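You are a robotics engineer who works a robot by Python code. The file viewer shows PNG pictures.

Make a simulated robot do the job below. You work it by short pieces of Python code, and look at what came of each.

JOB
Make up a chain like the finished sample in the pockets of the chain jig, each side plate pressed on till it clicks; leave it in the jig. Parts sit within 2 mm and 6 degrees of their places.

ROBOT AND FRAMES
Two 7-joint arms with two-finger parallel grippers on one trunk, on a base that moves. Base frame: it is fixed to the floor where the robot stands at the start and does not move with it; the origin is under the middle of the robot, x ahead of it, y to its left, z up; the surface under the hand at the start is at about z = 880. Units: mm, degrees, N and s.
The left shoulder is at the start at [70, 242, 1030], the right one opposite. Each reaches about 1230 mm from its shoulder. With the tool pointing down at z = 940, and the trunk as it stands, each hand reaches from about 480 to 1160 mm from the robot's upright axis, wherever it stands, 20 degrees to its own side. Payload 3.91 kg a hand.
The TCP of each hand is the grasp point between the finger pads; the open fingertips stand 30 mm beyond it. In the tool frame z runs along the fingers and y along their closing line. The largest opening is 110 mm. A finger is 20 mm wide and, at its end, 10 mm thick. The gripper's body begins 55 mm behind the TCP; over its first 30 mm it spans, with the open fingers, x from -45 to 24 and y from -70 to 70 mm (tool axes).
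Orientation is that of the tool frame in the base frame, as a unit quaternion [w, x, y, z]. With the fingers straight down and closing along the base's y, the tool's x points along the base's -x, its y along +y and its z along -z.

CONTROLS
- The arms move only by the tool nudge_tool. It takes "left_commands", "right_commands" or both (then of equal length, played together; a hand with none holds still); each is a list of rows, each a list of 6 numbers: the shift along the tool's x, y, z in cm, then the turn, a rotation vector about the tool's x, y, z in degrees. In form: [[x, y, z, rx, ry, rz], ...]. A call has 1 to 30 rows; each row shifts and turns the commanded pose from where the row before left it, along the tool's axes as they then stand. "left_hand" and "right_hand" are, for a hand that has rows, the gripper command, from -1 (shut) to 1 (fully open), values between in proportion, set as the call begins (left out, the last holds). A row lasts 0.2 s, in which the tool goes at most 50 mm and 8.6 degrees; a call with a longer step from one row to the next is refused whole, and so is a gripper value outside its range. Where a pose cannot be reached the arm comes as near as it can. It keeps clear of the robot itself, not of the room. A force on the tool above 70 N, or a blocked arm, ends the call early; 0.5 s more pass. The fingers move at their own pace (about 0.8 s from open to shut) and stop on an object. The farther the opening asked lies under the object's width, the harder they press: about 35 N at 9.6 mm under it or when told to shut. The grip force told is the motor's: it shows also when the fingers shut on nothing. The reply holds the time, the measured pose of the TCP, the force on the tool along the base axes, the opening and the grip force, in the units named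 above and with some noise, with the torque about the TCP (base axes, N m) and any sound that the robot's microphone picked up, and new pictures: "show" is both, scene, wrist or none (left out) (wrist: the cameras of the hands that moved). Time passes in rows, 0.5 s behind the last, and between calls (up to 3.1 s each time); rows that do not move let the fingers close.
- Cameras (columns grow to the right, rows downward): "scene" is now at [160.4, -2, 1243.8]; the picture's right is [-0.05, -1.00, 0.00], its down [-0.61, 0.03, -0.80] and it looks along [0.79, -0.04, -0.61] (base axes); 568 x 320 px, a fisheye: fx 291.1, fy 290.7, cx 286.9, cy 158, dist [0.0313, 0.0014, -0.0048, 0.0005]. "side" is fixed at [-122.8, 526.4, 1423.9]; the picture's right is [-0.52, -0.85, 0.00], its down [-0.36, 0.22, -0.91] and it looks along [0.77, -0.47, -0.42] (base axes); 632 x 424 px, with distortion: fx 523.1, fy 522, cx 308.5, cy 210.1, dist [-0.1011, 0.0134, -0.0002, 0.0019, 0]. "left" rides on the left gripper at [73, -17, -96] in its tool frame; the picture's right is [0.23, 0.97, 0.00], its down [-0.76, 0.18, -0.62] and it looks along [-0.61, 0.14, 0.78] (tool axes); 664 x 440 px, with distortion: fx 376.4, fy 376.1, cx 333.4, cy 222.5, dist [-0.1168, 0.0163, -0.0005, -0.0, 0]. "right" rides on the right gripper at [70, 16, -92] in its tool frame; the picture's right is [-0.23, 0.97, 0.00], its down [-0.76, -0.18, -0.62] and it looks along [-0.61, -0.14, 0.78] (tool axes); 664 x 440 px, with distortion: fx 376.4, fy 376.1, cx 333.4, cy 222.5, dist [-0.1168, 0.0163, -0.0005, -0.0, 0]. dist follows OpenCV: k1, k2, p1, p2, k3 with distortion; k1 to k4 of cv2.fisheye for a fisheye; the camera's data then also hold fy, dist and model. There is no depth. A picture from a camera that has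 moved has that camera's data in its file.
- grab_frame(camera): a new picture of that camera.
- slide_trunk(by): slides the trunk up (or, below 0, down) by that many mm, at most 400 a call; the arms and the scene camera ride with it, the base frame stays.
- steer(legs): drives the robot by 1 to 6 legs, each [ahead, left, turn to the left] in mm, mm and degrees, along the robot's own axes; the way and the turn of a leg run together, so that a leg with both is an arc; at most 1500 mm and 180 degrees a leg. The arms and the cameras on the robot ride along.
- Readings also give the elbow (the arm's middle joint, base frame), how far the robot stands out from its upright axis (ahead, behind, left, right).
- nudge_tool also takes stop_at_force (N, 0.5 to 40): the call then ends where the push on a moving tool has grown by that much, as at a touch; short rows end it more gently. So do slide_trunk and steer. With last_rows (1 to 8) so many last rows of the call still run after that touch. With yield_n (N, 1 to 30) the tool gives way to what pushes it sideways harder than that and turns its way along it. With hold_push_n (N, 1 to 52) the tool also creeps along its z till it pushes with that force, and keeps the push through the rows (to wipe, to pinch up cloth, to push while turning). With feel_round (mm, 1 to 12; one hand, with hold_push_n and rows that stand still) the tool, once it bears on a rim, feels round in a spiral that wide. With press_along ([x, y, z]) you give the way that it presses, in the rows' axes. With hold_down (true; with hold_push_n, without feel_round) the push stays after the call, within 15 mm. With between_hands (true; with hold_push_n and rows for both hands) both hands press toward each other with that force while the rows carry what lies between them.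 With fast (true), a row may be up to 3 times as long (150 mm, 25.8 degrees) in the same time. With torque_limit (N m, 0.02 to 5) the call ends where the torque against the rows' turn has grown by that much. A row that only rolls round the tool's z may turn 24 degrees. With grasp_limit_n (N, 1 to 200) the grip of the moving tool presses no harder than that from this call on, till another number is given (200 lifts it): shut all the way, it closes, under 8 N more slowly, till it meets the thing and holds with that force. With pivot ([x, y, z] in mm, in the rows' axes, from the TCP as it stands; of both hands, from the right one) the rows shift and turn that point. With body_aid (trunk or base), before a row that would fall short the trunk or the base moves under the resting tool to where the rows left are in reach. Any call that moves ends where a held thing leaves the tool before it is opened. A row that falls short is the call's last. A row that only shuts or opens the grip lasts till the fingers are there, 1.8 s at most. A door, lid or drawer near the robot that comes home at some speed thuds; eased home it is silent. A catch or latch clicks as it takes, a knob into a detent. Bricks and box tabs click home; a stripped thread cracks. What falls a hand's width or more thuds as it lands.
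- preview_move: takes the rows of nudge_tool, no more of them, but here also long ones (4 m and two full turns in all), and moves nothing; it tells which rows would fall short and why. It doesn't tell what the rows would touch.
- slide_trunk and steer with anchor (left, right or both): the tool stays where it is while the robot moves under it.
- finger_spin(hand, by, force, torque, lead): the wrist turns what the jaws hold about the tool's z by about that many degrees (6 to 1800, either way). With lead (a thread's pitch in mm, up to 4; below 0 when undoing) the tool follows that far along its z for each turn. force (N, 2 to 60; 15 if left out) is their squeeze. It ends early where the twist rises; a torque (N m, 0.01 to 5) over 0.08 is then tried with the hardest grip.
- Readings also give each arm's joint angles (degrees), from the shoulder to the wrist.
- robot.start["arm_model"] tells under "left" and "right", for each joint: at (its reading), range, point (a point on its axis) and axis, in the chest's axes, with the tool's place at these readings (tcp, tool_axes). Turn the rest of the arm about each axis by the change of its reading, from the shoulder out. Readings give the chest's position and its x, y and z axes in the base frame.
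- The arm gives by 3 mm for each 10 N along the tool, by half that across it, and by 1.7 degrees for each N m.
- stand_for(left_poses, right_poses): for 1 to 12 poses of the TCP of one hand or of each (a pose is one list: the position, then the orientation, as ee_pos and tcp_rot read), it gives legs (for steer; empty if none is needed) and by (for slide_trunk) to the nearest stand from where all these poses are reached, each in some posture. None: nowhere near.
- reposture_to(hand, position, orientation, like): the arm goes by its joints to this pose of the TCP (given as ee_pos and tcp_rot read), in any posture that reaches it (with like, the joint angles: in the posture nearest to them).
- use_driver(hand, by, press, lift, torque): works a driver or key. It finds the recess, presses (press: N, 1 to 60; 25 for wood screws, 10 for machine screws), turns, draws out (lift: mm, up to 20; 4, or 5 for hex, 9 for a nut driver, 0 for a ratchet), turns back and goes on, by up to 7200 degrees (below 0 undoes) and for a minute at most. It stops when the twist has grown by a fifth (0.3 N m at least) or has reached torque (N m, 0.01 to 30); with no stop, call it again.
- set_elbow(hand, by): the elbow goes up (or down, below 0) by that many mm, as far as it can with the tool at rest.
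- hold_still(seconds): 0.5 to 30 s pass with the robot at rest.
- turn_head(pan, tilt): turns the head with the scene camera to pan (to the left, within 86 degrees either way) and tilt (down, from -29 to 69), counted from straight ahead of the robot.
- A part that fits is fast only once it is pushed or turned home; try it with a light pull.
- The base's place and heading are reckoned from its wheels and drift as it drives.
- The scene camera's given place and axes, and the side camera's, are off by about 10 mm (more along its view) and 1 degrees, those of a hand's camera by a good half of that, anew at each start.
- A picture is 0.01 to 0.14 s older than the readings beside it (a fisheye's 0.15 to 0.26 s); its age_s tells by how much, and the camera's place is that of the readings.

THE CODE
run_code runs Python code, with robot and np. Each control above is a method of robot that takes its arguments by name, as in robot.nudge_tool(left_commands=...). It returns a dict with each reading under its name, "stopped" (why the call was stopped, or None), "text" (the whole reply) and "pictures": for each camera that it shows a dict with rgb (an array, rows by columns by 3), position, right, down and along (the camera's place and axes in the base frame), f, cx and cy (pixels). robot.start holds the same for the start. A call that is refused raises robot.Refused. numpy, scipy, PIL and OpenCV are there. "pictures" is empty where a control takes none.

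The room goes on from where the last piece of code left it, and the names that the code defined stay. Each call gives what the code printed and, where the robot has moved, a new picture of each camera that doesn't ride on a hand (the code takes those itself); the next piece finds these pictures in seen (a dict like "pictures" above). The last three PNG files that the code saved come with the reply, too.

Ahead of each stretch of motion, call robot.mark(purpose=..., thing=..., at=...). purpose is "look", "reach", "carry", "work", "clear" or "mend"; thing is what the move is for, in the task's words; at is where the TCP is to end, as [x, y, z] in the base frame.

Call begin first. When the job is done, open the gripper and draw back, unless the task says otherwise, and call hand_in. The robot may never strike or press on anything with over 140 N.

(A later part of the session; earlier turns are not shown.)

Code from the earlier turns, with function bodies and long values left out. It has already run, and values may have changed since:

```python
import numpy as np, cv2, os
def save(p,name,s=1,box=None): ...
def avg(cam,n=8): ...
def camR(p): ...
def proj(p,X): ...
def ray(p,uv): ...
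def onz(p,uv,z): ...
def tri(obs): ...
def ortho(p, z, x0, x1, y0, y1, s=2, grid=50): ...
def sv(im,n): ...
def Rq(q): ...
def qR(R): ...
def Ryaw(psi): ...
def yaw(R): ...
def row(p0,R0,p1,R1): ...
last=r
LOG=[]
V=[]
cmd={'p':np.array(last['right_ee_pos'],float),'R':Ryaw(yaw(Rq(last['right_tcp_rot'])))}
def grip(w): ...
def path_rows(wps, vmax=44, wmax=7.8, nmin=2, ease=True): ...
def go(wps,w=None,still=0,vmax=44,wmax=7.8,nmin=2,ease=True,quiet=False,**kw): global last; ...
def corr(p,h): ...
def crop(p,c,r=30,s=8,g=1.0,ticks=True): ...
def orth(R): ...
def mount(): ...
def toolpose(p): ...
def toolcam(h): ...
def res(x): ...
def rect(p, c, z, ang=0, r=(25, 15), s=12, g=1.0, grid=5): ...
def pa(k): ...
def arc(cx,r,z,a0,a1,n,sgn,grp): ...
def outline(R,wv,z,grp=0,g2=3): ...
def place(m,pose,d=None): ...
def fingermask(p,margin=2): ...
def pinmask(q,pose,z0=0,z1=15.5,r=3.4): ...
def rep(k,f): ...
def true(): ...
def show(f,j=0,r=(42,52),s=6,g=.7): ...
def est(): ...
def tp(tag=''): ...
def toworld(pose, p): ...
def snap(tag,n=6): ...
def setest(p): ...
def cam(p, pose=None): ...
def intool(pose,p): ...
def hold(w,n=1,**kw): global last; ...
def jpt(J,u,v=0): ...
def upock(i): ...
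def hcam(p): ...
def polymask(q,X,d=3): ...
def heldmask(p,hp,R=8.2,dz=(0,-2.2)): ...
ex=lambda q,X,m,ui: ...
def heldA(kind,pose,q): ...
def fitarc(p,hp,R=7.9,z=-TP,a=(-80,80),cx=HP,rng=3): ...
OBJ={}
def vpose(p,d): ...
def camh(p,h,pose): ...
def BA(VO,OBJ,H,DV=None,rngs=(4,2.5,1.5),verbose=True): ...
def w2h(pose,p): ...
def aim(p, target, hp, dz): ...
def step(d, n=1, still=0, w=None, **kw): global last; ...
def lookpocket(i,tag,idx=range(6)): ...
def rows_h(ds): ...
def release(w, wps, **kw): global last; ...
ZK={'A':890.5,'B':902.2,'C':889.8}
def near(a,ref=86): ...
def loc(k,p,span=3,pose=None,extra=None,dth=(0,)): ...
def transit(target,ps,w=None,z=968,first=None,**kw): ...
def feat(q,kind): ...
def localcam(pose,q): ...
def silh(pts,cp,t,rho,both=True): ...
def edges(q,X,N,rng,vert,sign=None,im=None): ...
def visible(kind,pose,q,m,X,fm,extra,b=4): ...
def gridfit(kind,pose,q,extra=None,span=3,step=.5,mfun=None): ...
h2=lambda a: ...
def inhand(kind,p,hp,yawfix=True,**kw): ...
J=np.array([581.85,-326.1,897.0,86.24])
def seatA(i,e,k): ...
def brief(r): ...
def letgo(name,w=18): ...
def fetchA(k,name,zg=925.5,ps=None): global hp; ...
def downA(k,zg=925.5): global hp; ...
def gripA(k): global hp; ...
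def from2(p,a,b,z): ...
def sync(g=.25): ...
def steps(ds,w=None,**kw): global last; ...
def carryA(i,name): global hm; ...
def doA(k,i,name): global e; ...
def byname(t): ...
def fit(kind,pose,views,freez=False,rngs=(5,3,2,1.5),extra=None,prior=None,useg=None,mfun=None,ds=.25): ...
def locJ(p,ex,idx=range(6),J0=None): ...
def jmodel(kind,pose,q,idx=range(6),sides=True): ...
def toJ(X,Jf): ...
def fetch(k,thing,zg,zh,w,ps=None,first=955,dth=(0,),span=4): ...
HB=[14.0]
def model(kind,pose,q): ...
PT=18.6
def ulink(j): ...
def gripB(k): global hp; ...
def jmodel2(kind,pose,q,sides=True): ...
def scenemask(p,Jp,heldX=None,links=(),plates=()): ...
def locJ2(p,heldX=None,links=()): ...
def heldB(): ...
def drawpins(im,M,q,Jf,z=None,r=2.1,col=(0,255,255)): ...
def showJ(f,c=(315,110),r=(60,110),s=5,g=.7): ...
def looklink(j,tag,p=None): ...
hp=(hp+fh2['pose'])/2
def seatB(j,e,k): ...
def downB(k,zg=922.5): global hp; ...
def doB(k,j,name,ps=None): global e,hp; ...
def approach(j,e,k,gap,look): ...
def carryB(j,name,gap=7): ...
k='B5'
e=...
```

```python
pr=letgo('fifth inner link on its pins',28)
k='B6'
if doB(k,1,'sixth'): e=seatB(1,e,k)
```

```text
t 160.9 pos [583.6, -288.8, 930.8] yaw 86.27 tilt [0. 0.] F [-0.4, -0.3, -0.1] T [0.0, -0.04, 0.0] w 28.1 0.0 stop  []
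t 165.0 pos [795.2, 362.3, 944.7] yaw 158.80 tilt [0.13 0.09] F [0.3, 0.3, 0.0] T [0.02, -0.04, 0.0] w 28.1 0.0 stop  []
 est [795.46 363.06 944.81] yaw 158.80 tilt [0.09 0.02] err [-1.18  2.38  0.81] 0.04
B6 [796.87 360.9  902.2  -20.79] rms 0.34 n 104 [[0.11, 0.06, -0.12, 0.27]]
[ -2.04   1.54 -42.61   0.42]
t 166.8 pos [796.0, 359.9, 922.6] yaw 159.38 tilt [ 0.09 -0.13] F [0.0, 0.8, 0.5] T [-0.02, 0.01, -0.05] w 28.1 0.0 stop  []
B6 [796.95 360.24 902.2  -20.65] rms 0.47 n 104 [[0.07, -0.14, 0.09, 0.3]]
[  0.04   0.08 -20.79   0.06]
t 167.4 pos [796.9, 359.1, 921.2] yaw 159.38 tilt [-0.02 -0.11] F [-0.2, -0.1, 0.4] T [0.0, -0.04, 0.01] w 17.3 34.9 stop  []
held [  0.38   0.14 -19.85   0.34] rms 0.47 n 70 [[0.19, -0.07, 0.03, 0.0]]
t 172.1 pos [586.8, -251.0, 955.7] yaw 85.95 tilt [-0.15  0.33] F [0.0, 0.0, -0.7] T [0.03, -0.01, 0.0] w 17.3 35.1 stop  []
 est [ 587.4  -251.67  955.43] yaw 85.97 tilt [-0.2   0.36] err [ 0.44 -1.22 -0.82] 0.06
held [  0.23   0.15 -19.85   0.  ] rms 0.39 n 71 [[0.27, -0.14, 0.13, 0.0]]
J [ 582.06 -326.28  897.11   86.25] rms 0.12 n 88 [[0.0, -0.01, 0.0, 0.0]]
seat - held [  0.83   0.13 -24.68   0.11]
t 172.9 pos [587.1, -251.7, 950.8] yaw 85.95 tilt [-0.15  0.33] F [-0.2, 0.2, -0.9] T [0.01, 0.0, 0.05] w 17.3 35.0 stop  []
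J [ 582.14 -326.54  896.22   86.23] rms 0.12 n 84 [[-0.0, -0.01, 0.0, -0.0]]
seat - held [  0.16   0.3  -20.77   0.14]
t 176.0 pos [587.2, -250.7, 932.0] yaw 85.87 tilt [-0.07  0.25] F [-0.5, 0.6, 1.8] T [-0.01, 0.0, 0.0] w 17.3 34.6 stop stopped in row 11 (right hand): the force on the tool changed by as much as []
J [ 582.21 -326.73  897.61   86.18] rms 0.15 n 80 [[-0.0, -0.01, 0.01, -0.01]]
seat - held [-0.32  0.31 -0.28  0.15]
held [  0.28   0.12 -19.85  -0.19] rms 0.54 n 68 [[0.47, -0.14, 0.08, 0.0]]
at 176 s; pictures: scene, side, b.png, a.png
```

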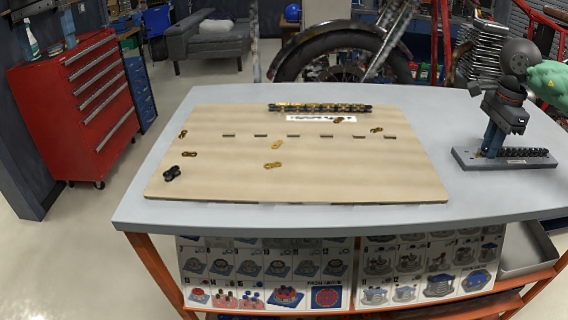

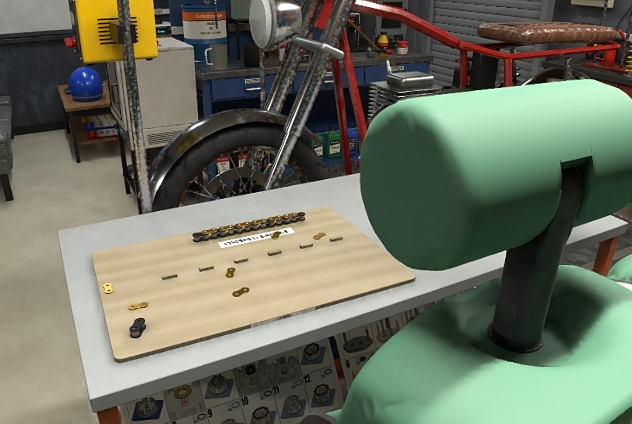

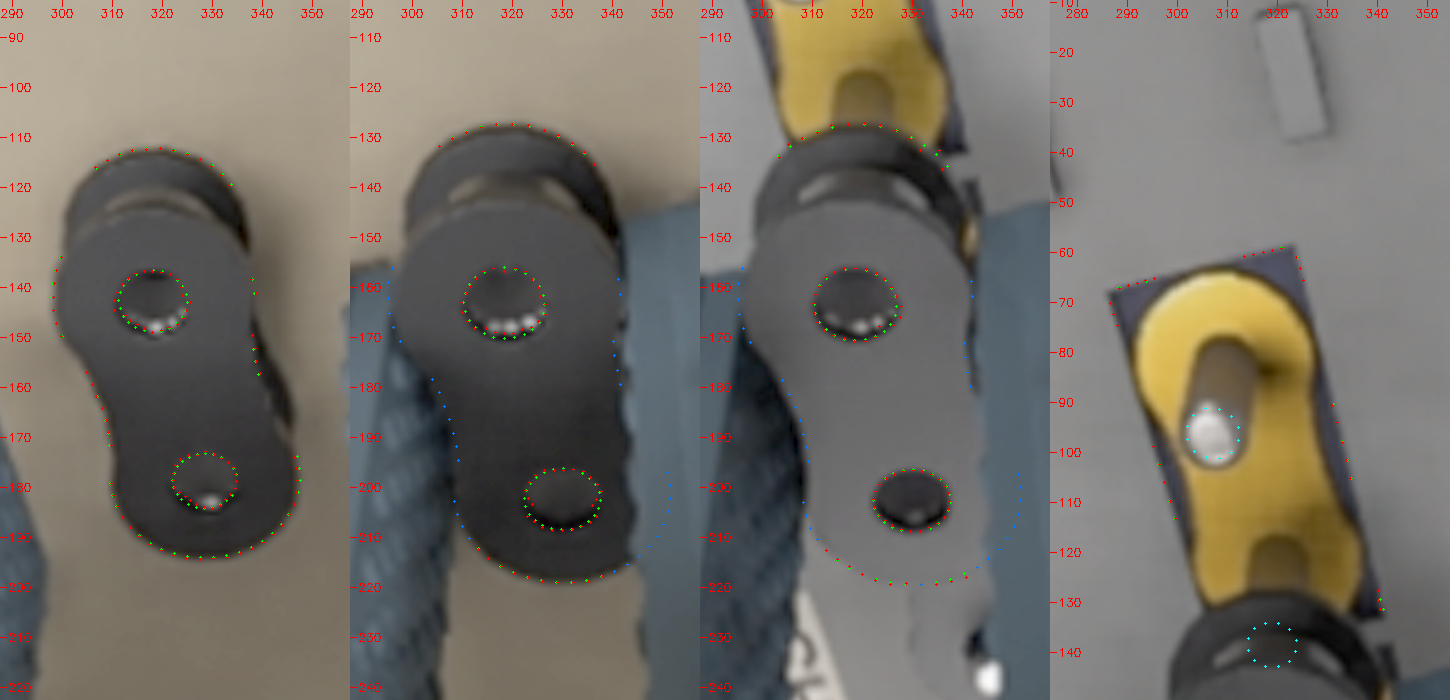

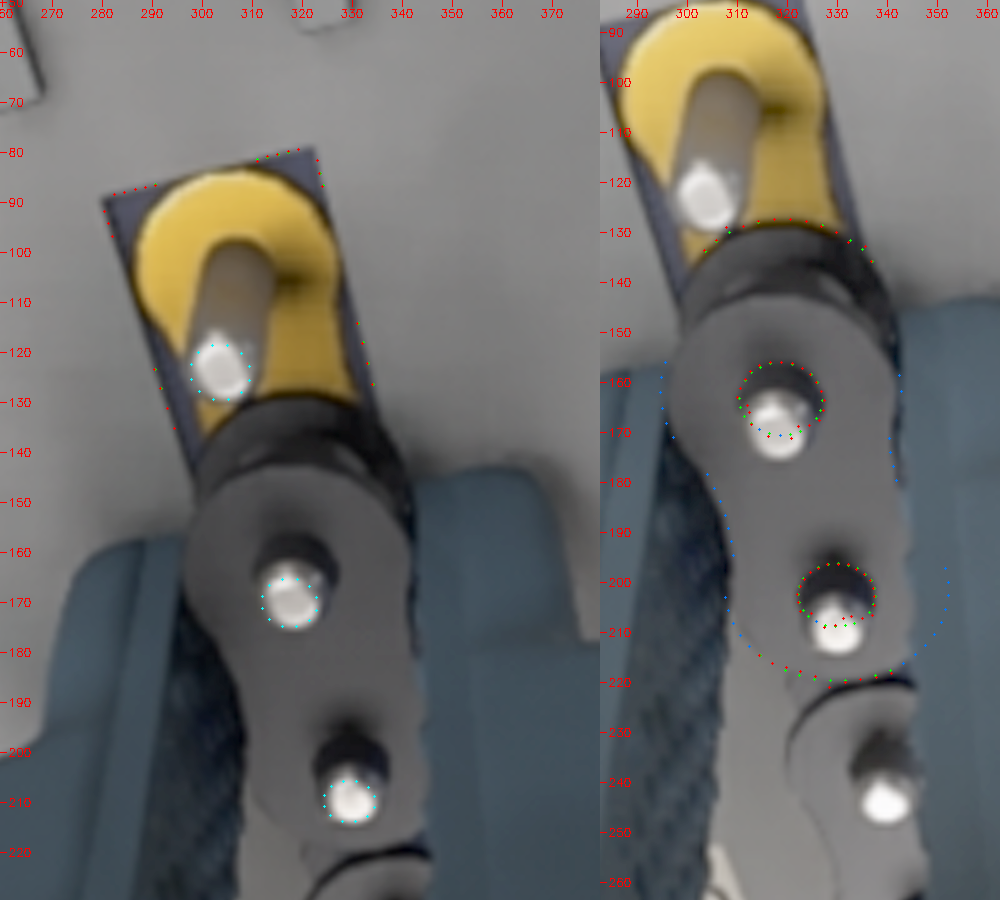

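```python
def gridfit(kind,pose,q,extra=None,span=3,step=.5,mfun=None):
    im=cv2.GaussianBlur(feat(q,kind),(0,0),.8); gx=cv2.Sobel(im,cv2.CV_32F,1,0)/8; gy=cv2.Sobel(im,cv2.CV_32F,0,1)/8
    m=(mfun or (jmodel if kind=='J' else model))(kind,pose,q); X,N=place(m,pose); uv=proj(q,X); fm=fingermask(q)
    ok=visible(kind,pose,q,m,X,fm*0,extra,8)
    T=np.cross([0,0,1.],N); T[m[:,6]>0]=[0,0,1]; t=proj(q,X+.05*T)-uv; t/=np.linalg.norm(t,axis=1,keepdims=True); n=np.c_[t[:,1],-t[:,0]]; n*=np.sign(np.sum(n*(proj(q,X+.05*N)-uv),1))[:,None]
    if m.shape[1]>7: n=n*m[:,7:8]
    X,n=X[ok],n[ok]; d=np.arange(-span,span+.01,step); DD=np.array([(a,b,0) for a in d for b in d])
    U=proj(q,X[None]+DD[:,None]).astype(np.float32)
    G=cv2.remap(gx,U[...,0],U[...,1],1)*n[None,:,0:1]+cv2.remap(gy,U[...,0],U[...,1],1)*n[None,:,1:2]
    v=np.minimum(np.maximum(G.sum(2),0) if m.shape[1]>7 else np.linalg.norm(G,axis=2),20); vis=cv2.remap(fm,U[...,0],U[...,1],0)==0
    sc=(v*vis).sum(1)/(vis.sum(1)+10)
    o=np.array(pose,float); o[:3]+=DD[np.argmax(sc)]; return o
def locJ2(p,heldX=None,links=()):
    q=cam(p); Jp=J.copy()
    for it in range(2):
        mk=scenemask(p,Jp,heldX,links); exx=lambda q,X,m,ui: mk[ui[:,1],ui[:,0]]==0
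        if it==0:
            Jp=gridfit('J',Jp,q,exx,2.4,.4,mfun=jmodel2)
            Jp=fit('J',Jp,[q],extra=exx,rngs=(4,2.5),mfun=jmodel2,freez=.3,ds=np.array([.04]*4))['pose']
        else: f=fit('J',Jp,[q],extra=exx,rngs=(2,1.5,1.5),freez=True,mfun=jmodel2,ds=np.array([.03]*4))
    return f
pr=letgo('sixth inner link on its pins',28)
k='B7'; ok=doB(k,0,'seventh'); print(ok)
p,e,f=looklink(0,'',V[-1]); sv(showJ(f,(315,120),(120,120)),'a.png')
```

```text
t 177.0 pos [587.2, -250.6, 931.8] yaw 85.87 tilt [-0.15  0.33] F [-0.1, 0.5, 0.0] T [-0.02, 0.02, -0.02] w 28.1 0.1 stop  []
t 181.7 pos [581.3, 415.7, 941.8] yaw 142.55 tilt [-0.04 -0.11] F [0.1, -0.7, 0.4] T [0.03, -0.01, -0.02] w 28.1 0.0 stop  []
 est [581.88 416.5  941.61] yaw 142.66 tilt [-0.1  -0.06] err [ 0.8   0.48 -2.39] -0.35
B7 [579.6  415.76 902.2  141.6 ] rms 0.42 n 104 [[0.07, 0.13, -0.3, 0.23]]
[  1.34   1.9  -39.42  -1.06]
t 182.9 pos [579.6, 416.2, 924.0] yaw 141.57 tilt [-0.08 -0.22] F [0.8, 0.4, -0.2] T [-0.03, -0.01, -0.02] w 28.1 0.0 stop  []
B7 [581.13 415.88 902.2  141.49] rms 0.54 n 102 [[0.26, 0.05, -0.24, 0.32]]
[ -0.88  -0.57 -21.19  -0.12]
t 183.5 pos [579.6, 415.5, 922.4] yaw 141.57 tilt [ 0.43 -0.15] F [0.3, -0.2, 0.3] T [0.03, 0.02, -0.01] w 17.7 35.1 stop  []
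held [ -1.18   0.08 -20.67   0.09] rms 0.51 n 73 [[0.37, 0.09, -0.13, 0.0]]
t 188.2 pos [589.1, -210.4, 958.3] yaw 86.35 tilt [0.08 0.08] F [1.1, -0.7, -0.7] T [-0.02, -0.05, -0.01] w 17.7 35.3 stop  []
 est [ 589.8  -210.42  957.44] yaw 86.31 tilt [0.09 0.05] err [0.3  0.46 0.37] 0.16
held [ -1.55   0.2  -20.67  -0.03] rms 0.40 n 71 [[0.39, -0.15, 0.13, 0.0]]
J [ 581.93 -326.08  896.73   86.2 ] rms 0.13 n 56 [[-0.0, 0.0, 0.0, 0.0]]
seat - held [ -0.31   0.11 -26.24  -0.15]
True
J [ 581.93 -326.08  896.73   86.2 ] rms 0.13 n 56 [[-0.0, 0.0, 0.0, 0.0]]
seat - held [ -0.31   0.11 -26.24  -0.15]
at 188 s; pictures: scene, side, b.png, a.png
```

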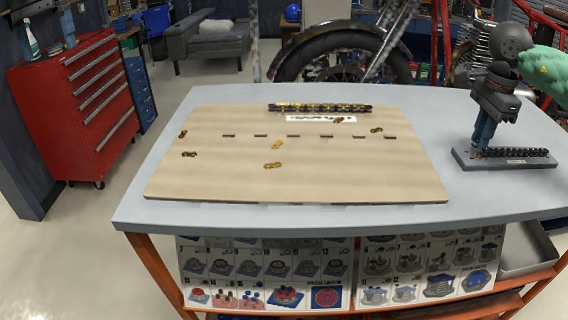

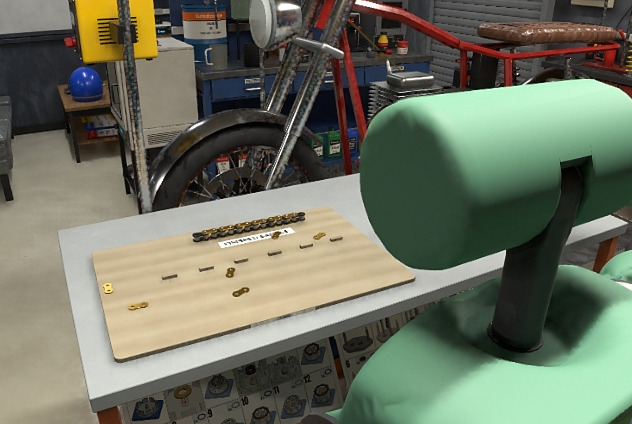

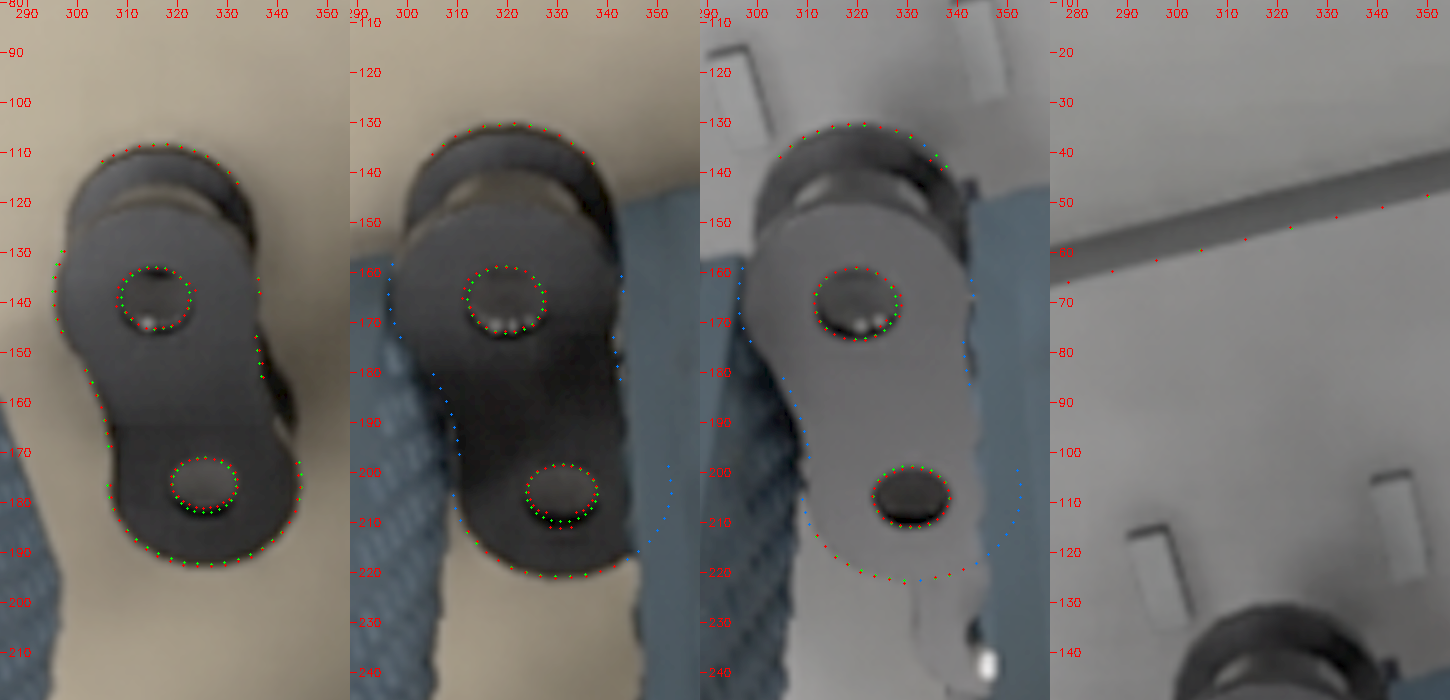

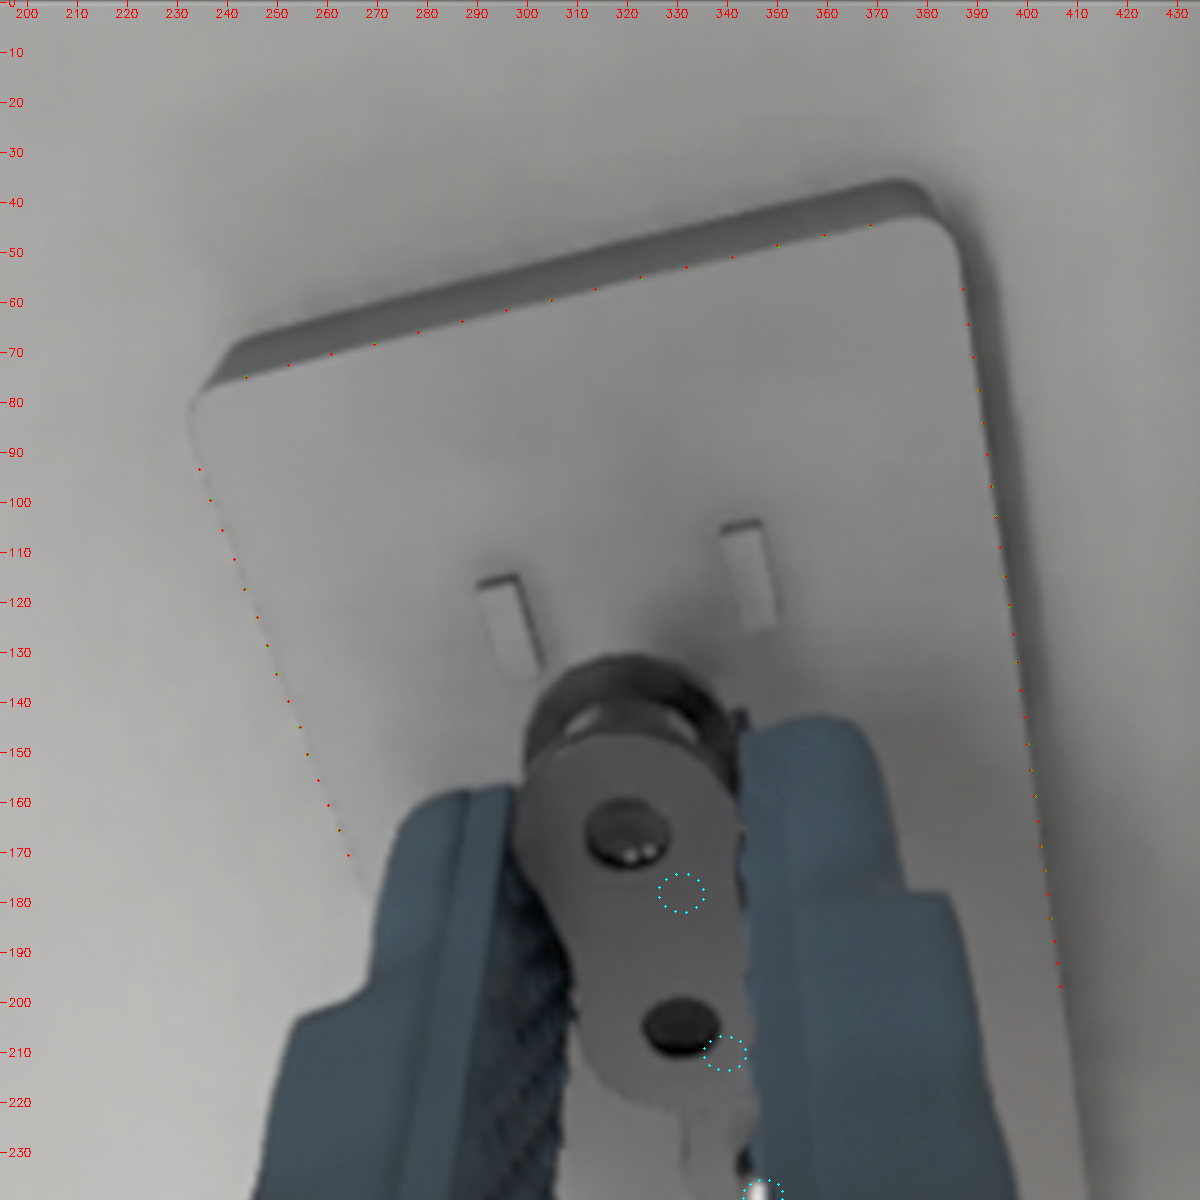

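```python
e=seatB(0,e,k)
```

```text
t 188.9 pos [590.2, -212.3, 953.3] yaw 86.35 tilt [ 0.24 -0.09] F [-0.2, -0.4, -1.2] T [-0.01, -0.03, 0.02] w 17.7 34.6 stop  []
J [ 582.84 -327.23  897.51   86.19] rms 0.12 n 57 [[0.0, 0.0, 0.0, 0.0]]
seat - held [  0.26  -0.37 -20.4   -0.11]
t 191.6 pos [588.6, -211.2, 930.7] yaw 86.35 tilt [ 0.16 -0.01] F [0.9, 0.3, -0.1] T [-0.01, 0.02, 0.01] w 17.7 35.5 stop  []
J [ 582.32 -326.73  896.62   86.2 ] rms 0.12 n 53 [[0.0, -0.0, -0.0, 0.0]]
seat - held [ 0.25  0.02  0.13 -0.15]
held [ -1.66   0.18 -20.67  -0.27] rms 0.42 n 71 [[0.38, -0.28, 0.23, 0.0]]
at 192 s; pictures: scene, side, a.png
```

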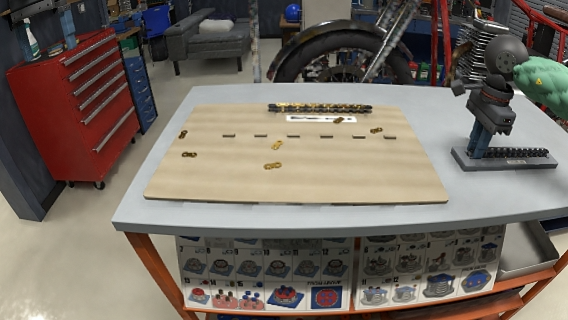

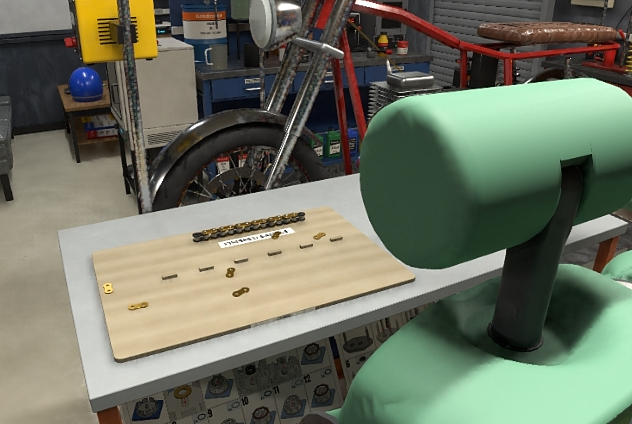

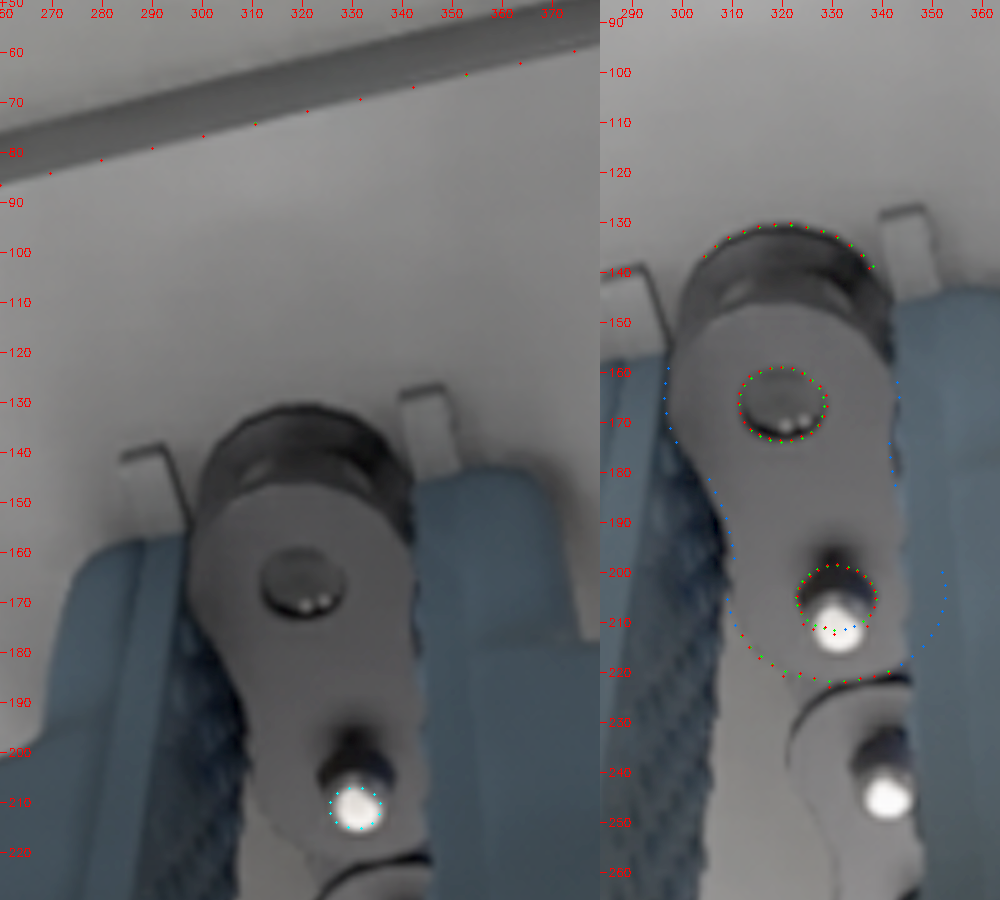

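```python
print(onz(cam(V[4]),[h2(a) for a in ((487,135),(615,139),(614,179),(487,172))],893).round(1))
pr=letgo('seventh inner link on its pin',26); sv(crop(pr,(320,170),(70,100),5,.6)[0],'c.png')
k='C1'; f=fetch(k,'first side plate',918.0,934,25)
sv(show(f,0,(50,55),8,.6),'a.png'); save(V[-1],'b.png',2)
```

```text
[[683.  -27.  893. ]
 [681.6 -54.  893. ]
 [672.9 -53.4 893. ]
 [675.  -25.9 893. ]]
t 192.3 pos [589.0, -210.4, 931.8] yaw 86.35 tilt [0.08 0.08] F [-0.4, 0.6, -0.2] T [-0.01, 0.03, 0.01] w 26.6 0.0 stop  []
t 194.4 pos [712.1, -17.6, 933.9] yaw 110.20 tilt [ 0.19 -0.13] F [-0.4, -0.2, -0.3] T [0.0, -0.02, -0.03] w 25.2 0.0 stop  []
 est [712.35 -17.92 933.2 ] yaw 110.15 tilt [ 0.11 -0.09] err [ 0.67  0.23 -0.8 ] -0.22
C1 [711.74 -18.65 889.8  -70.48] rms 0.46 n 108 [[0.22, 0.23, 0.27, 0.28]]
[ -0.39   0.88 -43.4   -0.62]
at 194 s; pictures: scene, side, c.png, a.png, b.png
```

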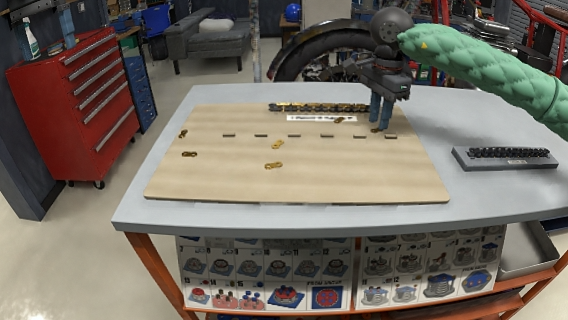

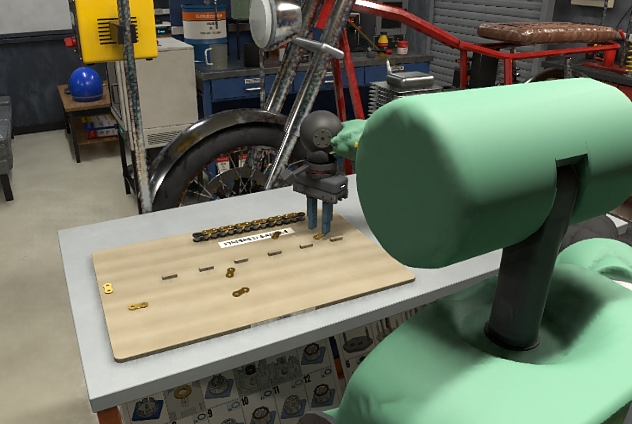

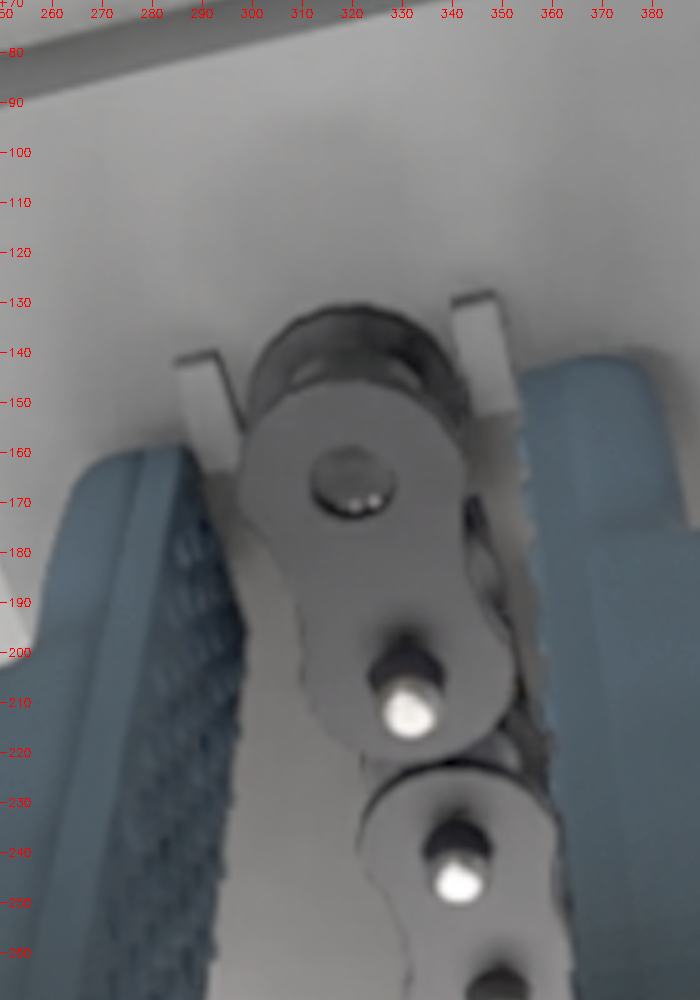

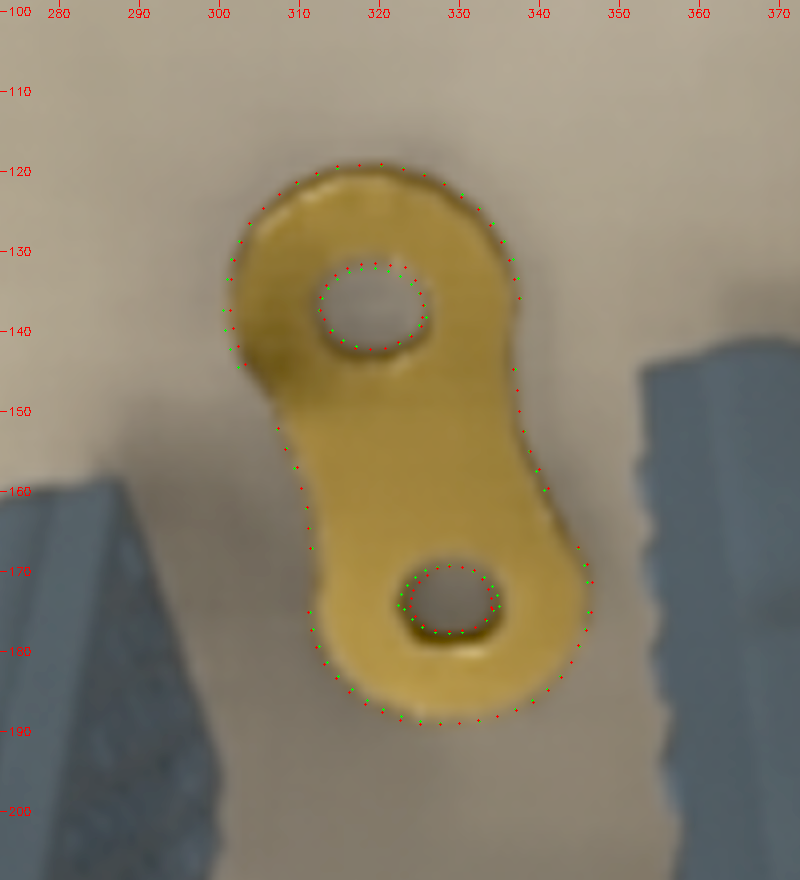

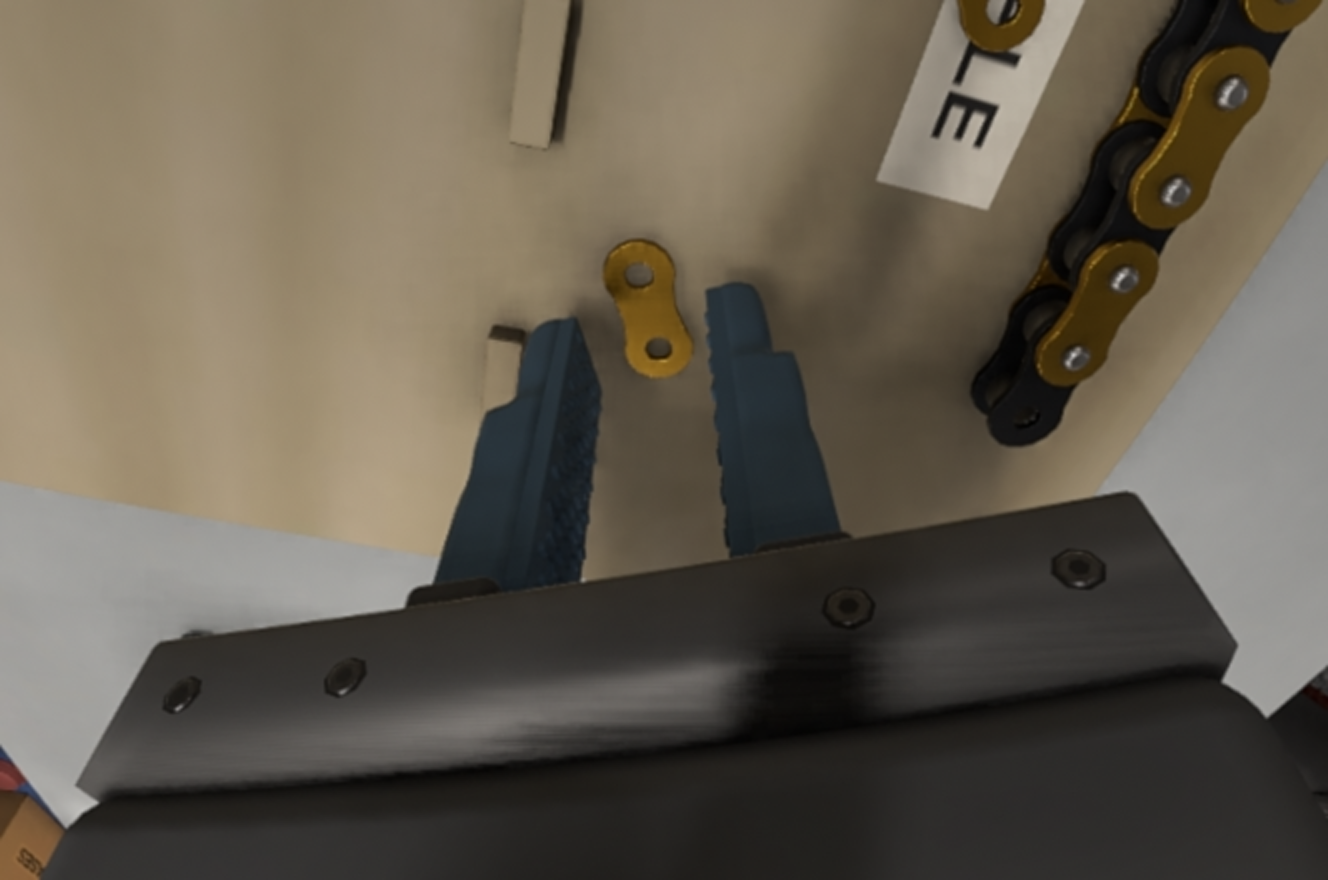

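```python
def downC(k,zt=917.8):
    global hp,last
    o=OBJ[k]; sync(); ps=near(o[3],yaw(cmd['R']))
    rows,pp,R=path_rows([([o[0],o[1],zt+8],ps),([o[0],o[1],zt+2.2],ps)],vmax=5,ease=False)
    rows+=[[0,0,.1,0,0,0]]*5
    r=robot.nudge_tool(right_commands=rows,stop_at_force=3); last=r; LOG.append(r); cmd['p'],cmd['R']=pp,R; brief(r)
    p=snap(k+'down'); print('est z',p['est'][0][2].round(2)); f=loc(k,p); hp=w2h(f['pose'],p); print(hp.round(2)); return f
f=downC(k)
fz=fit('C',f['pose'],[cam(V[-1])],freez=True,rngs=(2,1.5),ds=.5); rep('freez',fz)
sv(show(f,0,(60,55),8,.6),'a.png')
```

```text
t 196.3 pos [711.8, -17.7, 919.5] yaw 109.70 tilt [-0.04 -0.25] F [-1.8, 0.3, 0.8] T [0.02, -0.03, -0.02] w 25.2 0.0 stop stopped in row 7 (right hand): the force on the tool changed by as much as  []
est z 919.57
C1 [711.97 -18.87 889.8  -70.38] rms 0.58 n 107 [[0.43, 0.2, 0.34, 0.51]]
[ -0.8    0.54 -29.77  -0.05]
freez [711.81 -16.56 893.62 -70.28] rms 0.48 n 108 [[0.02, 0.16, 0.37, 0.35]]
at 196 s; pictures: scene, side, a.png
```

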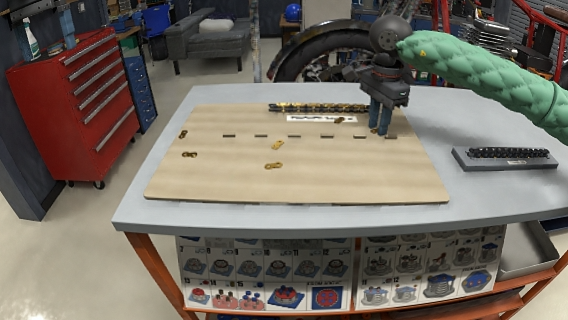

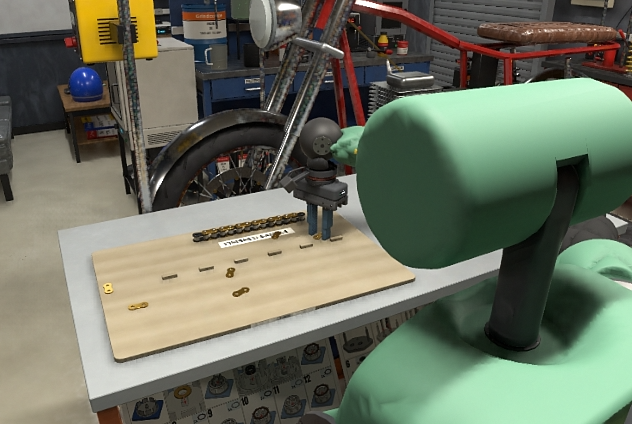

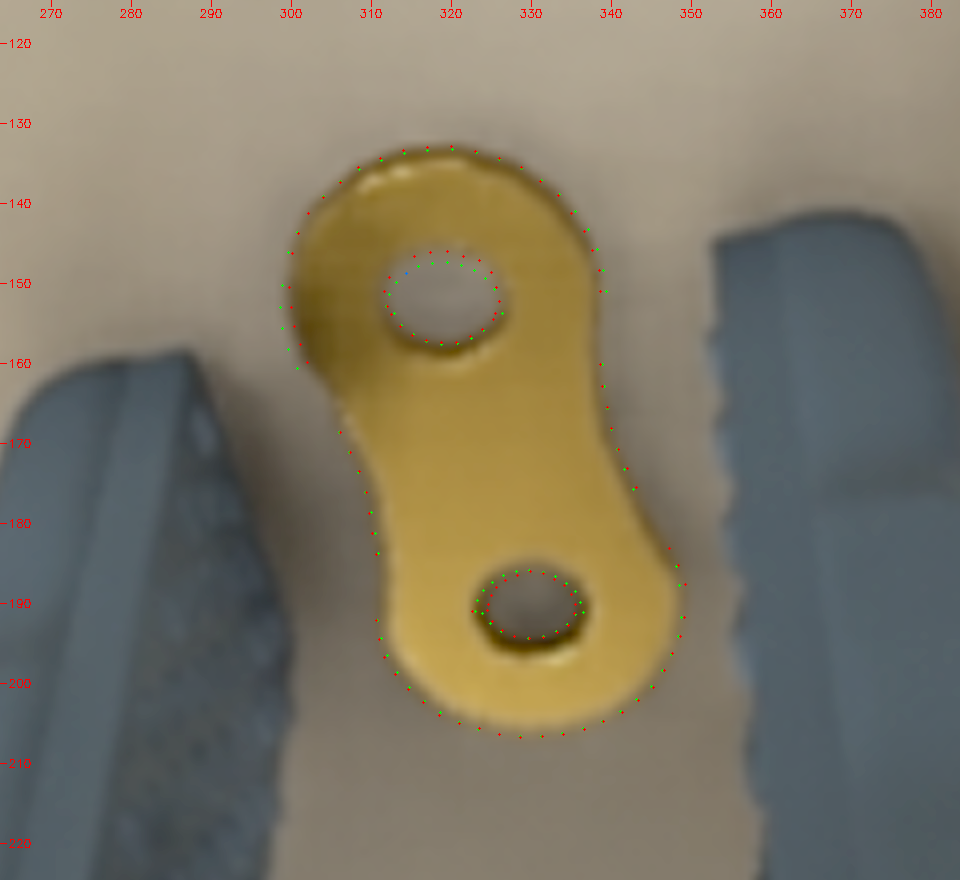

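```python
def gripC(k,dz=-.5):
    global hp
    steps([(0,0,dz),(0,0,0),(0,0,0)],w=0); p=snap(k+'grip'); print('est z',p['est'][0][2].round(2))
    hp[2]=(hp[2]+.3+(ZK['C']-p['est'][0][2]))/2
    fh=inhand('C',p,hp,yawfix=False); hp=fh['pose']; return fh
fh=gripC(k); sv(show(fh,0,(60,55),8,.6),'a.png')
```

```text
t 197.8 pos [711.6, -18.0, 919.4] yaw 109.70 tilt [-0.04 -0.25] F [0.2, 3.6, 2.4] T [0.11, -0.06, 0.0] w 15.1 34.8 stop  []
est z 919.5
held [ -0.76   0.62 -29.58  -0.96] rms 0.61 n 69 [[0.36, 0.22, 0.22, 0.0]]
at 198 s; pictures: scene, side, a.png
```

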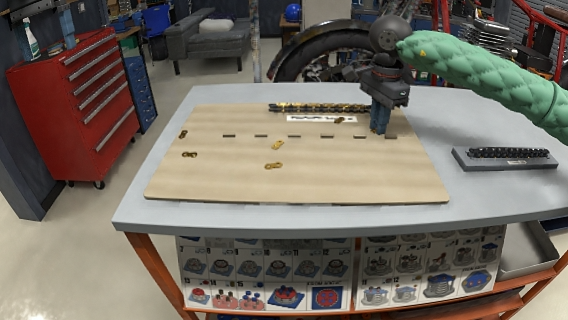

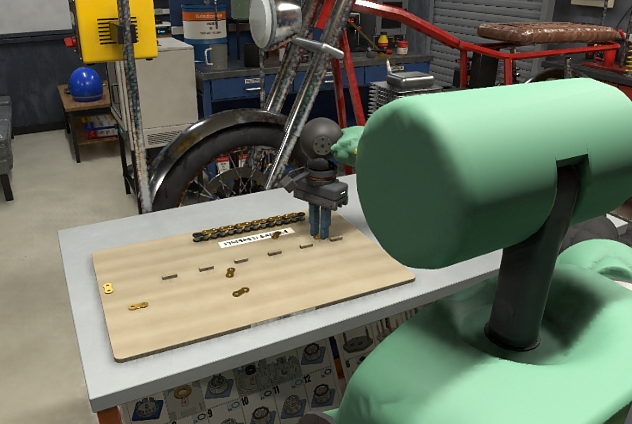

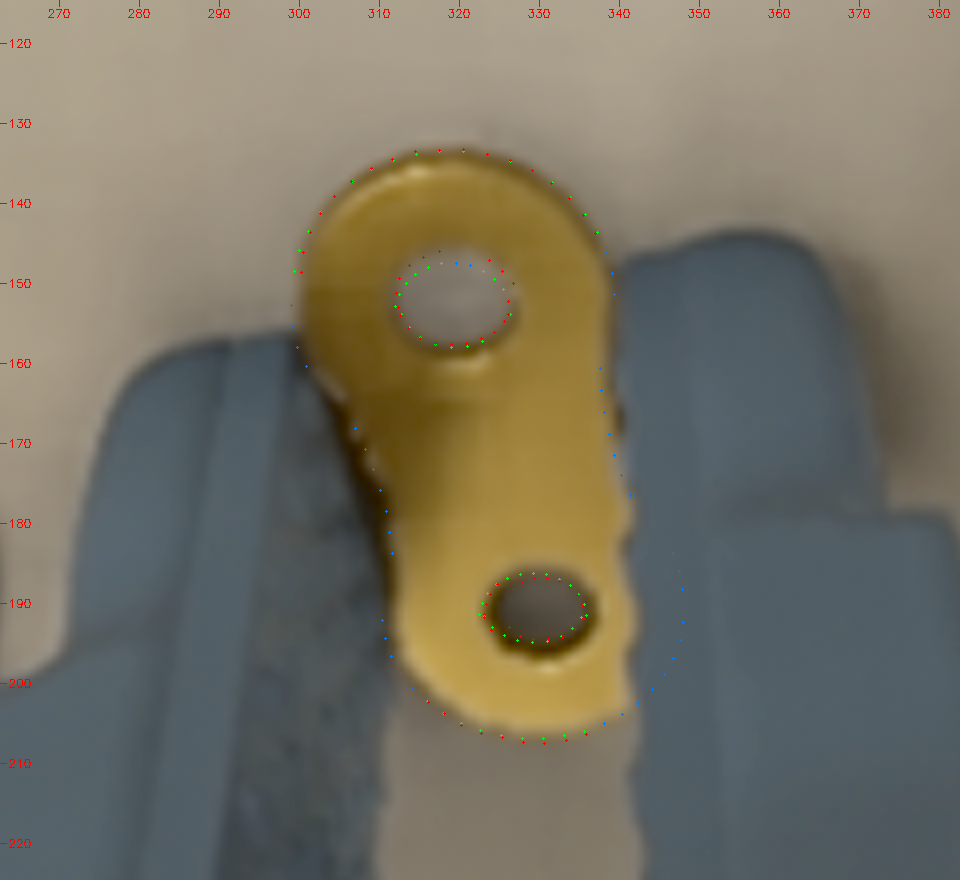

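```python
ZK['C']=890.6; TC=2.1
hp[2]=-28.85; fh=inhand('C',V[-1],hp,yawfix=False); hp=fh['pose']
def carryC(i,name,gap=6.5):
    h=hp.copy(); h[3]=0; h[1]=.15
    Pk=jpt(J,upock(i)); pos,ps=aim(None,np.r_[Pk,J[2]+PT+TC,J[3]],h,gap)
    robot.mark(purpose="carry",thing=name+" side plate onto its pins in the chain jig",at=[float(pos[0]),float(pos[1]),float(pos[2]-gap-4)])
    transit(pos,ps,first=942,z=972,still=2); tp()
carryC(5,'first'); p=snap(k+'hov'); fh2=inhand('C',p,hp,yawfix=False)
sv(show(fh2,0,(60,55),8,.6),'a.png'); sv(crop(p,(315,115),(100,115),5,.7)[0],'b.png')
```

```text
held [ -0.28   0.51 -28.85  -1.22] rms 0.59 n 72 [[0.23, 0.16, 0.18, 0.0]]
t 201.5 pos [574.0, -422.1, 951.4] yaw 86.27 tilt [0. 0.] F [0.1, -0.1, -0.4] T [0.03, 0.02, 0.02] w 15.1 35.2 stop  []
 est [ 573.96 -422.02  951.21] yaw 86.24 tilt [-0.01 -0.03] err [-1.81 -1.15 -1.84] 0.00
held [ -0.24   0.44 -28.85   0.68] rms 0.61 n 70 [[0.34, 0.54, 0.22, 0.0]]
at 202 s; pictures: scene, side, a.png, b.png
```

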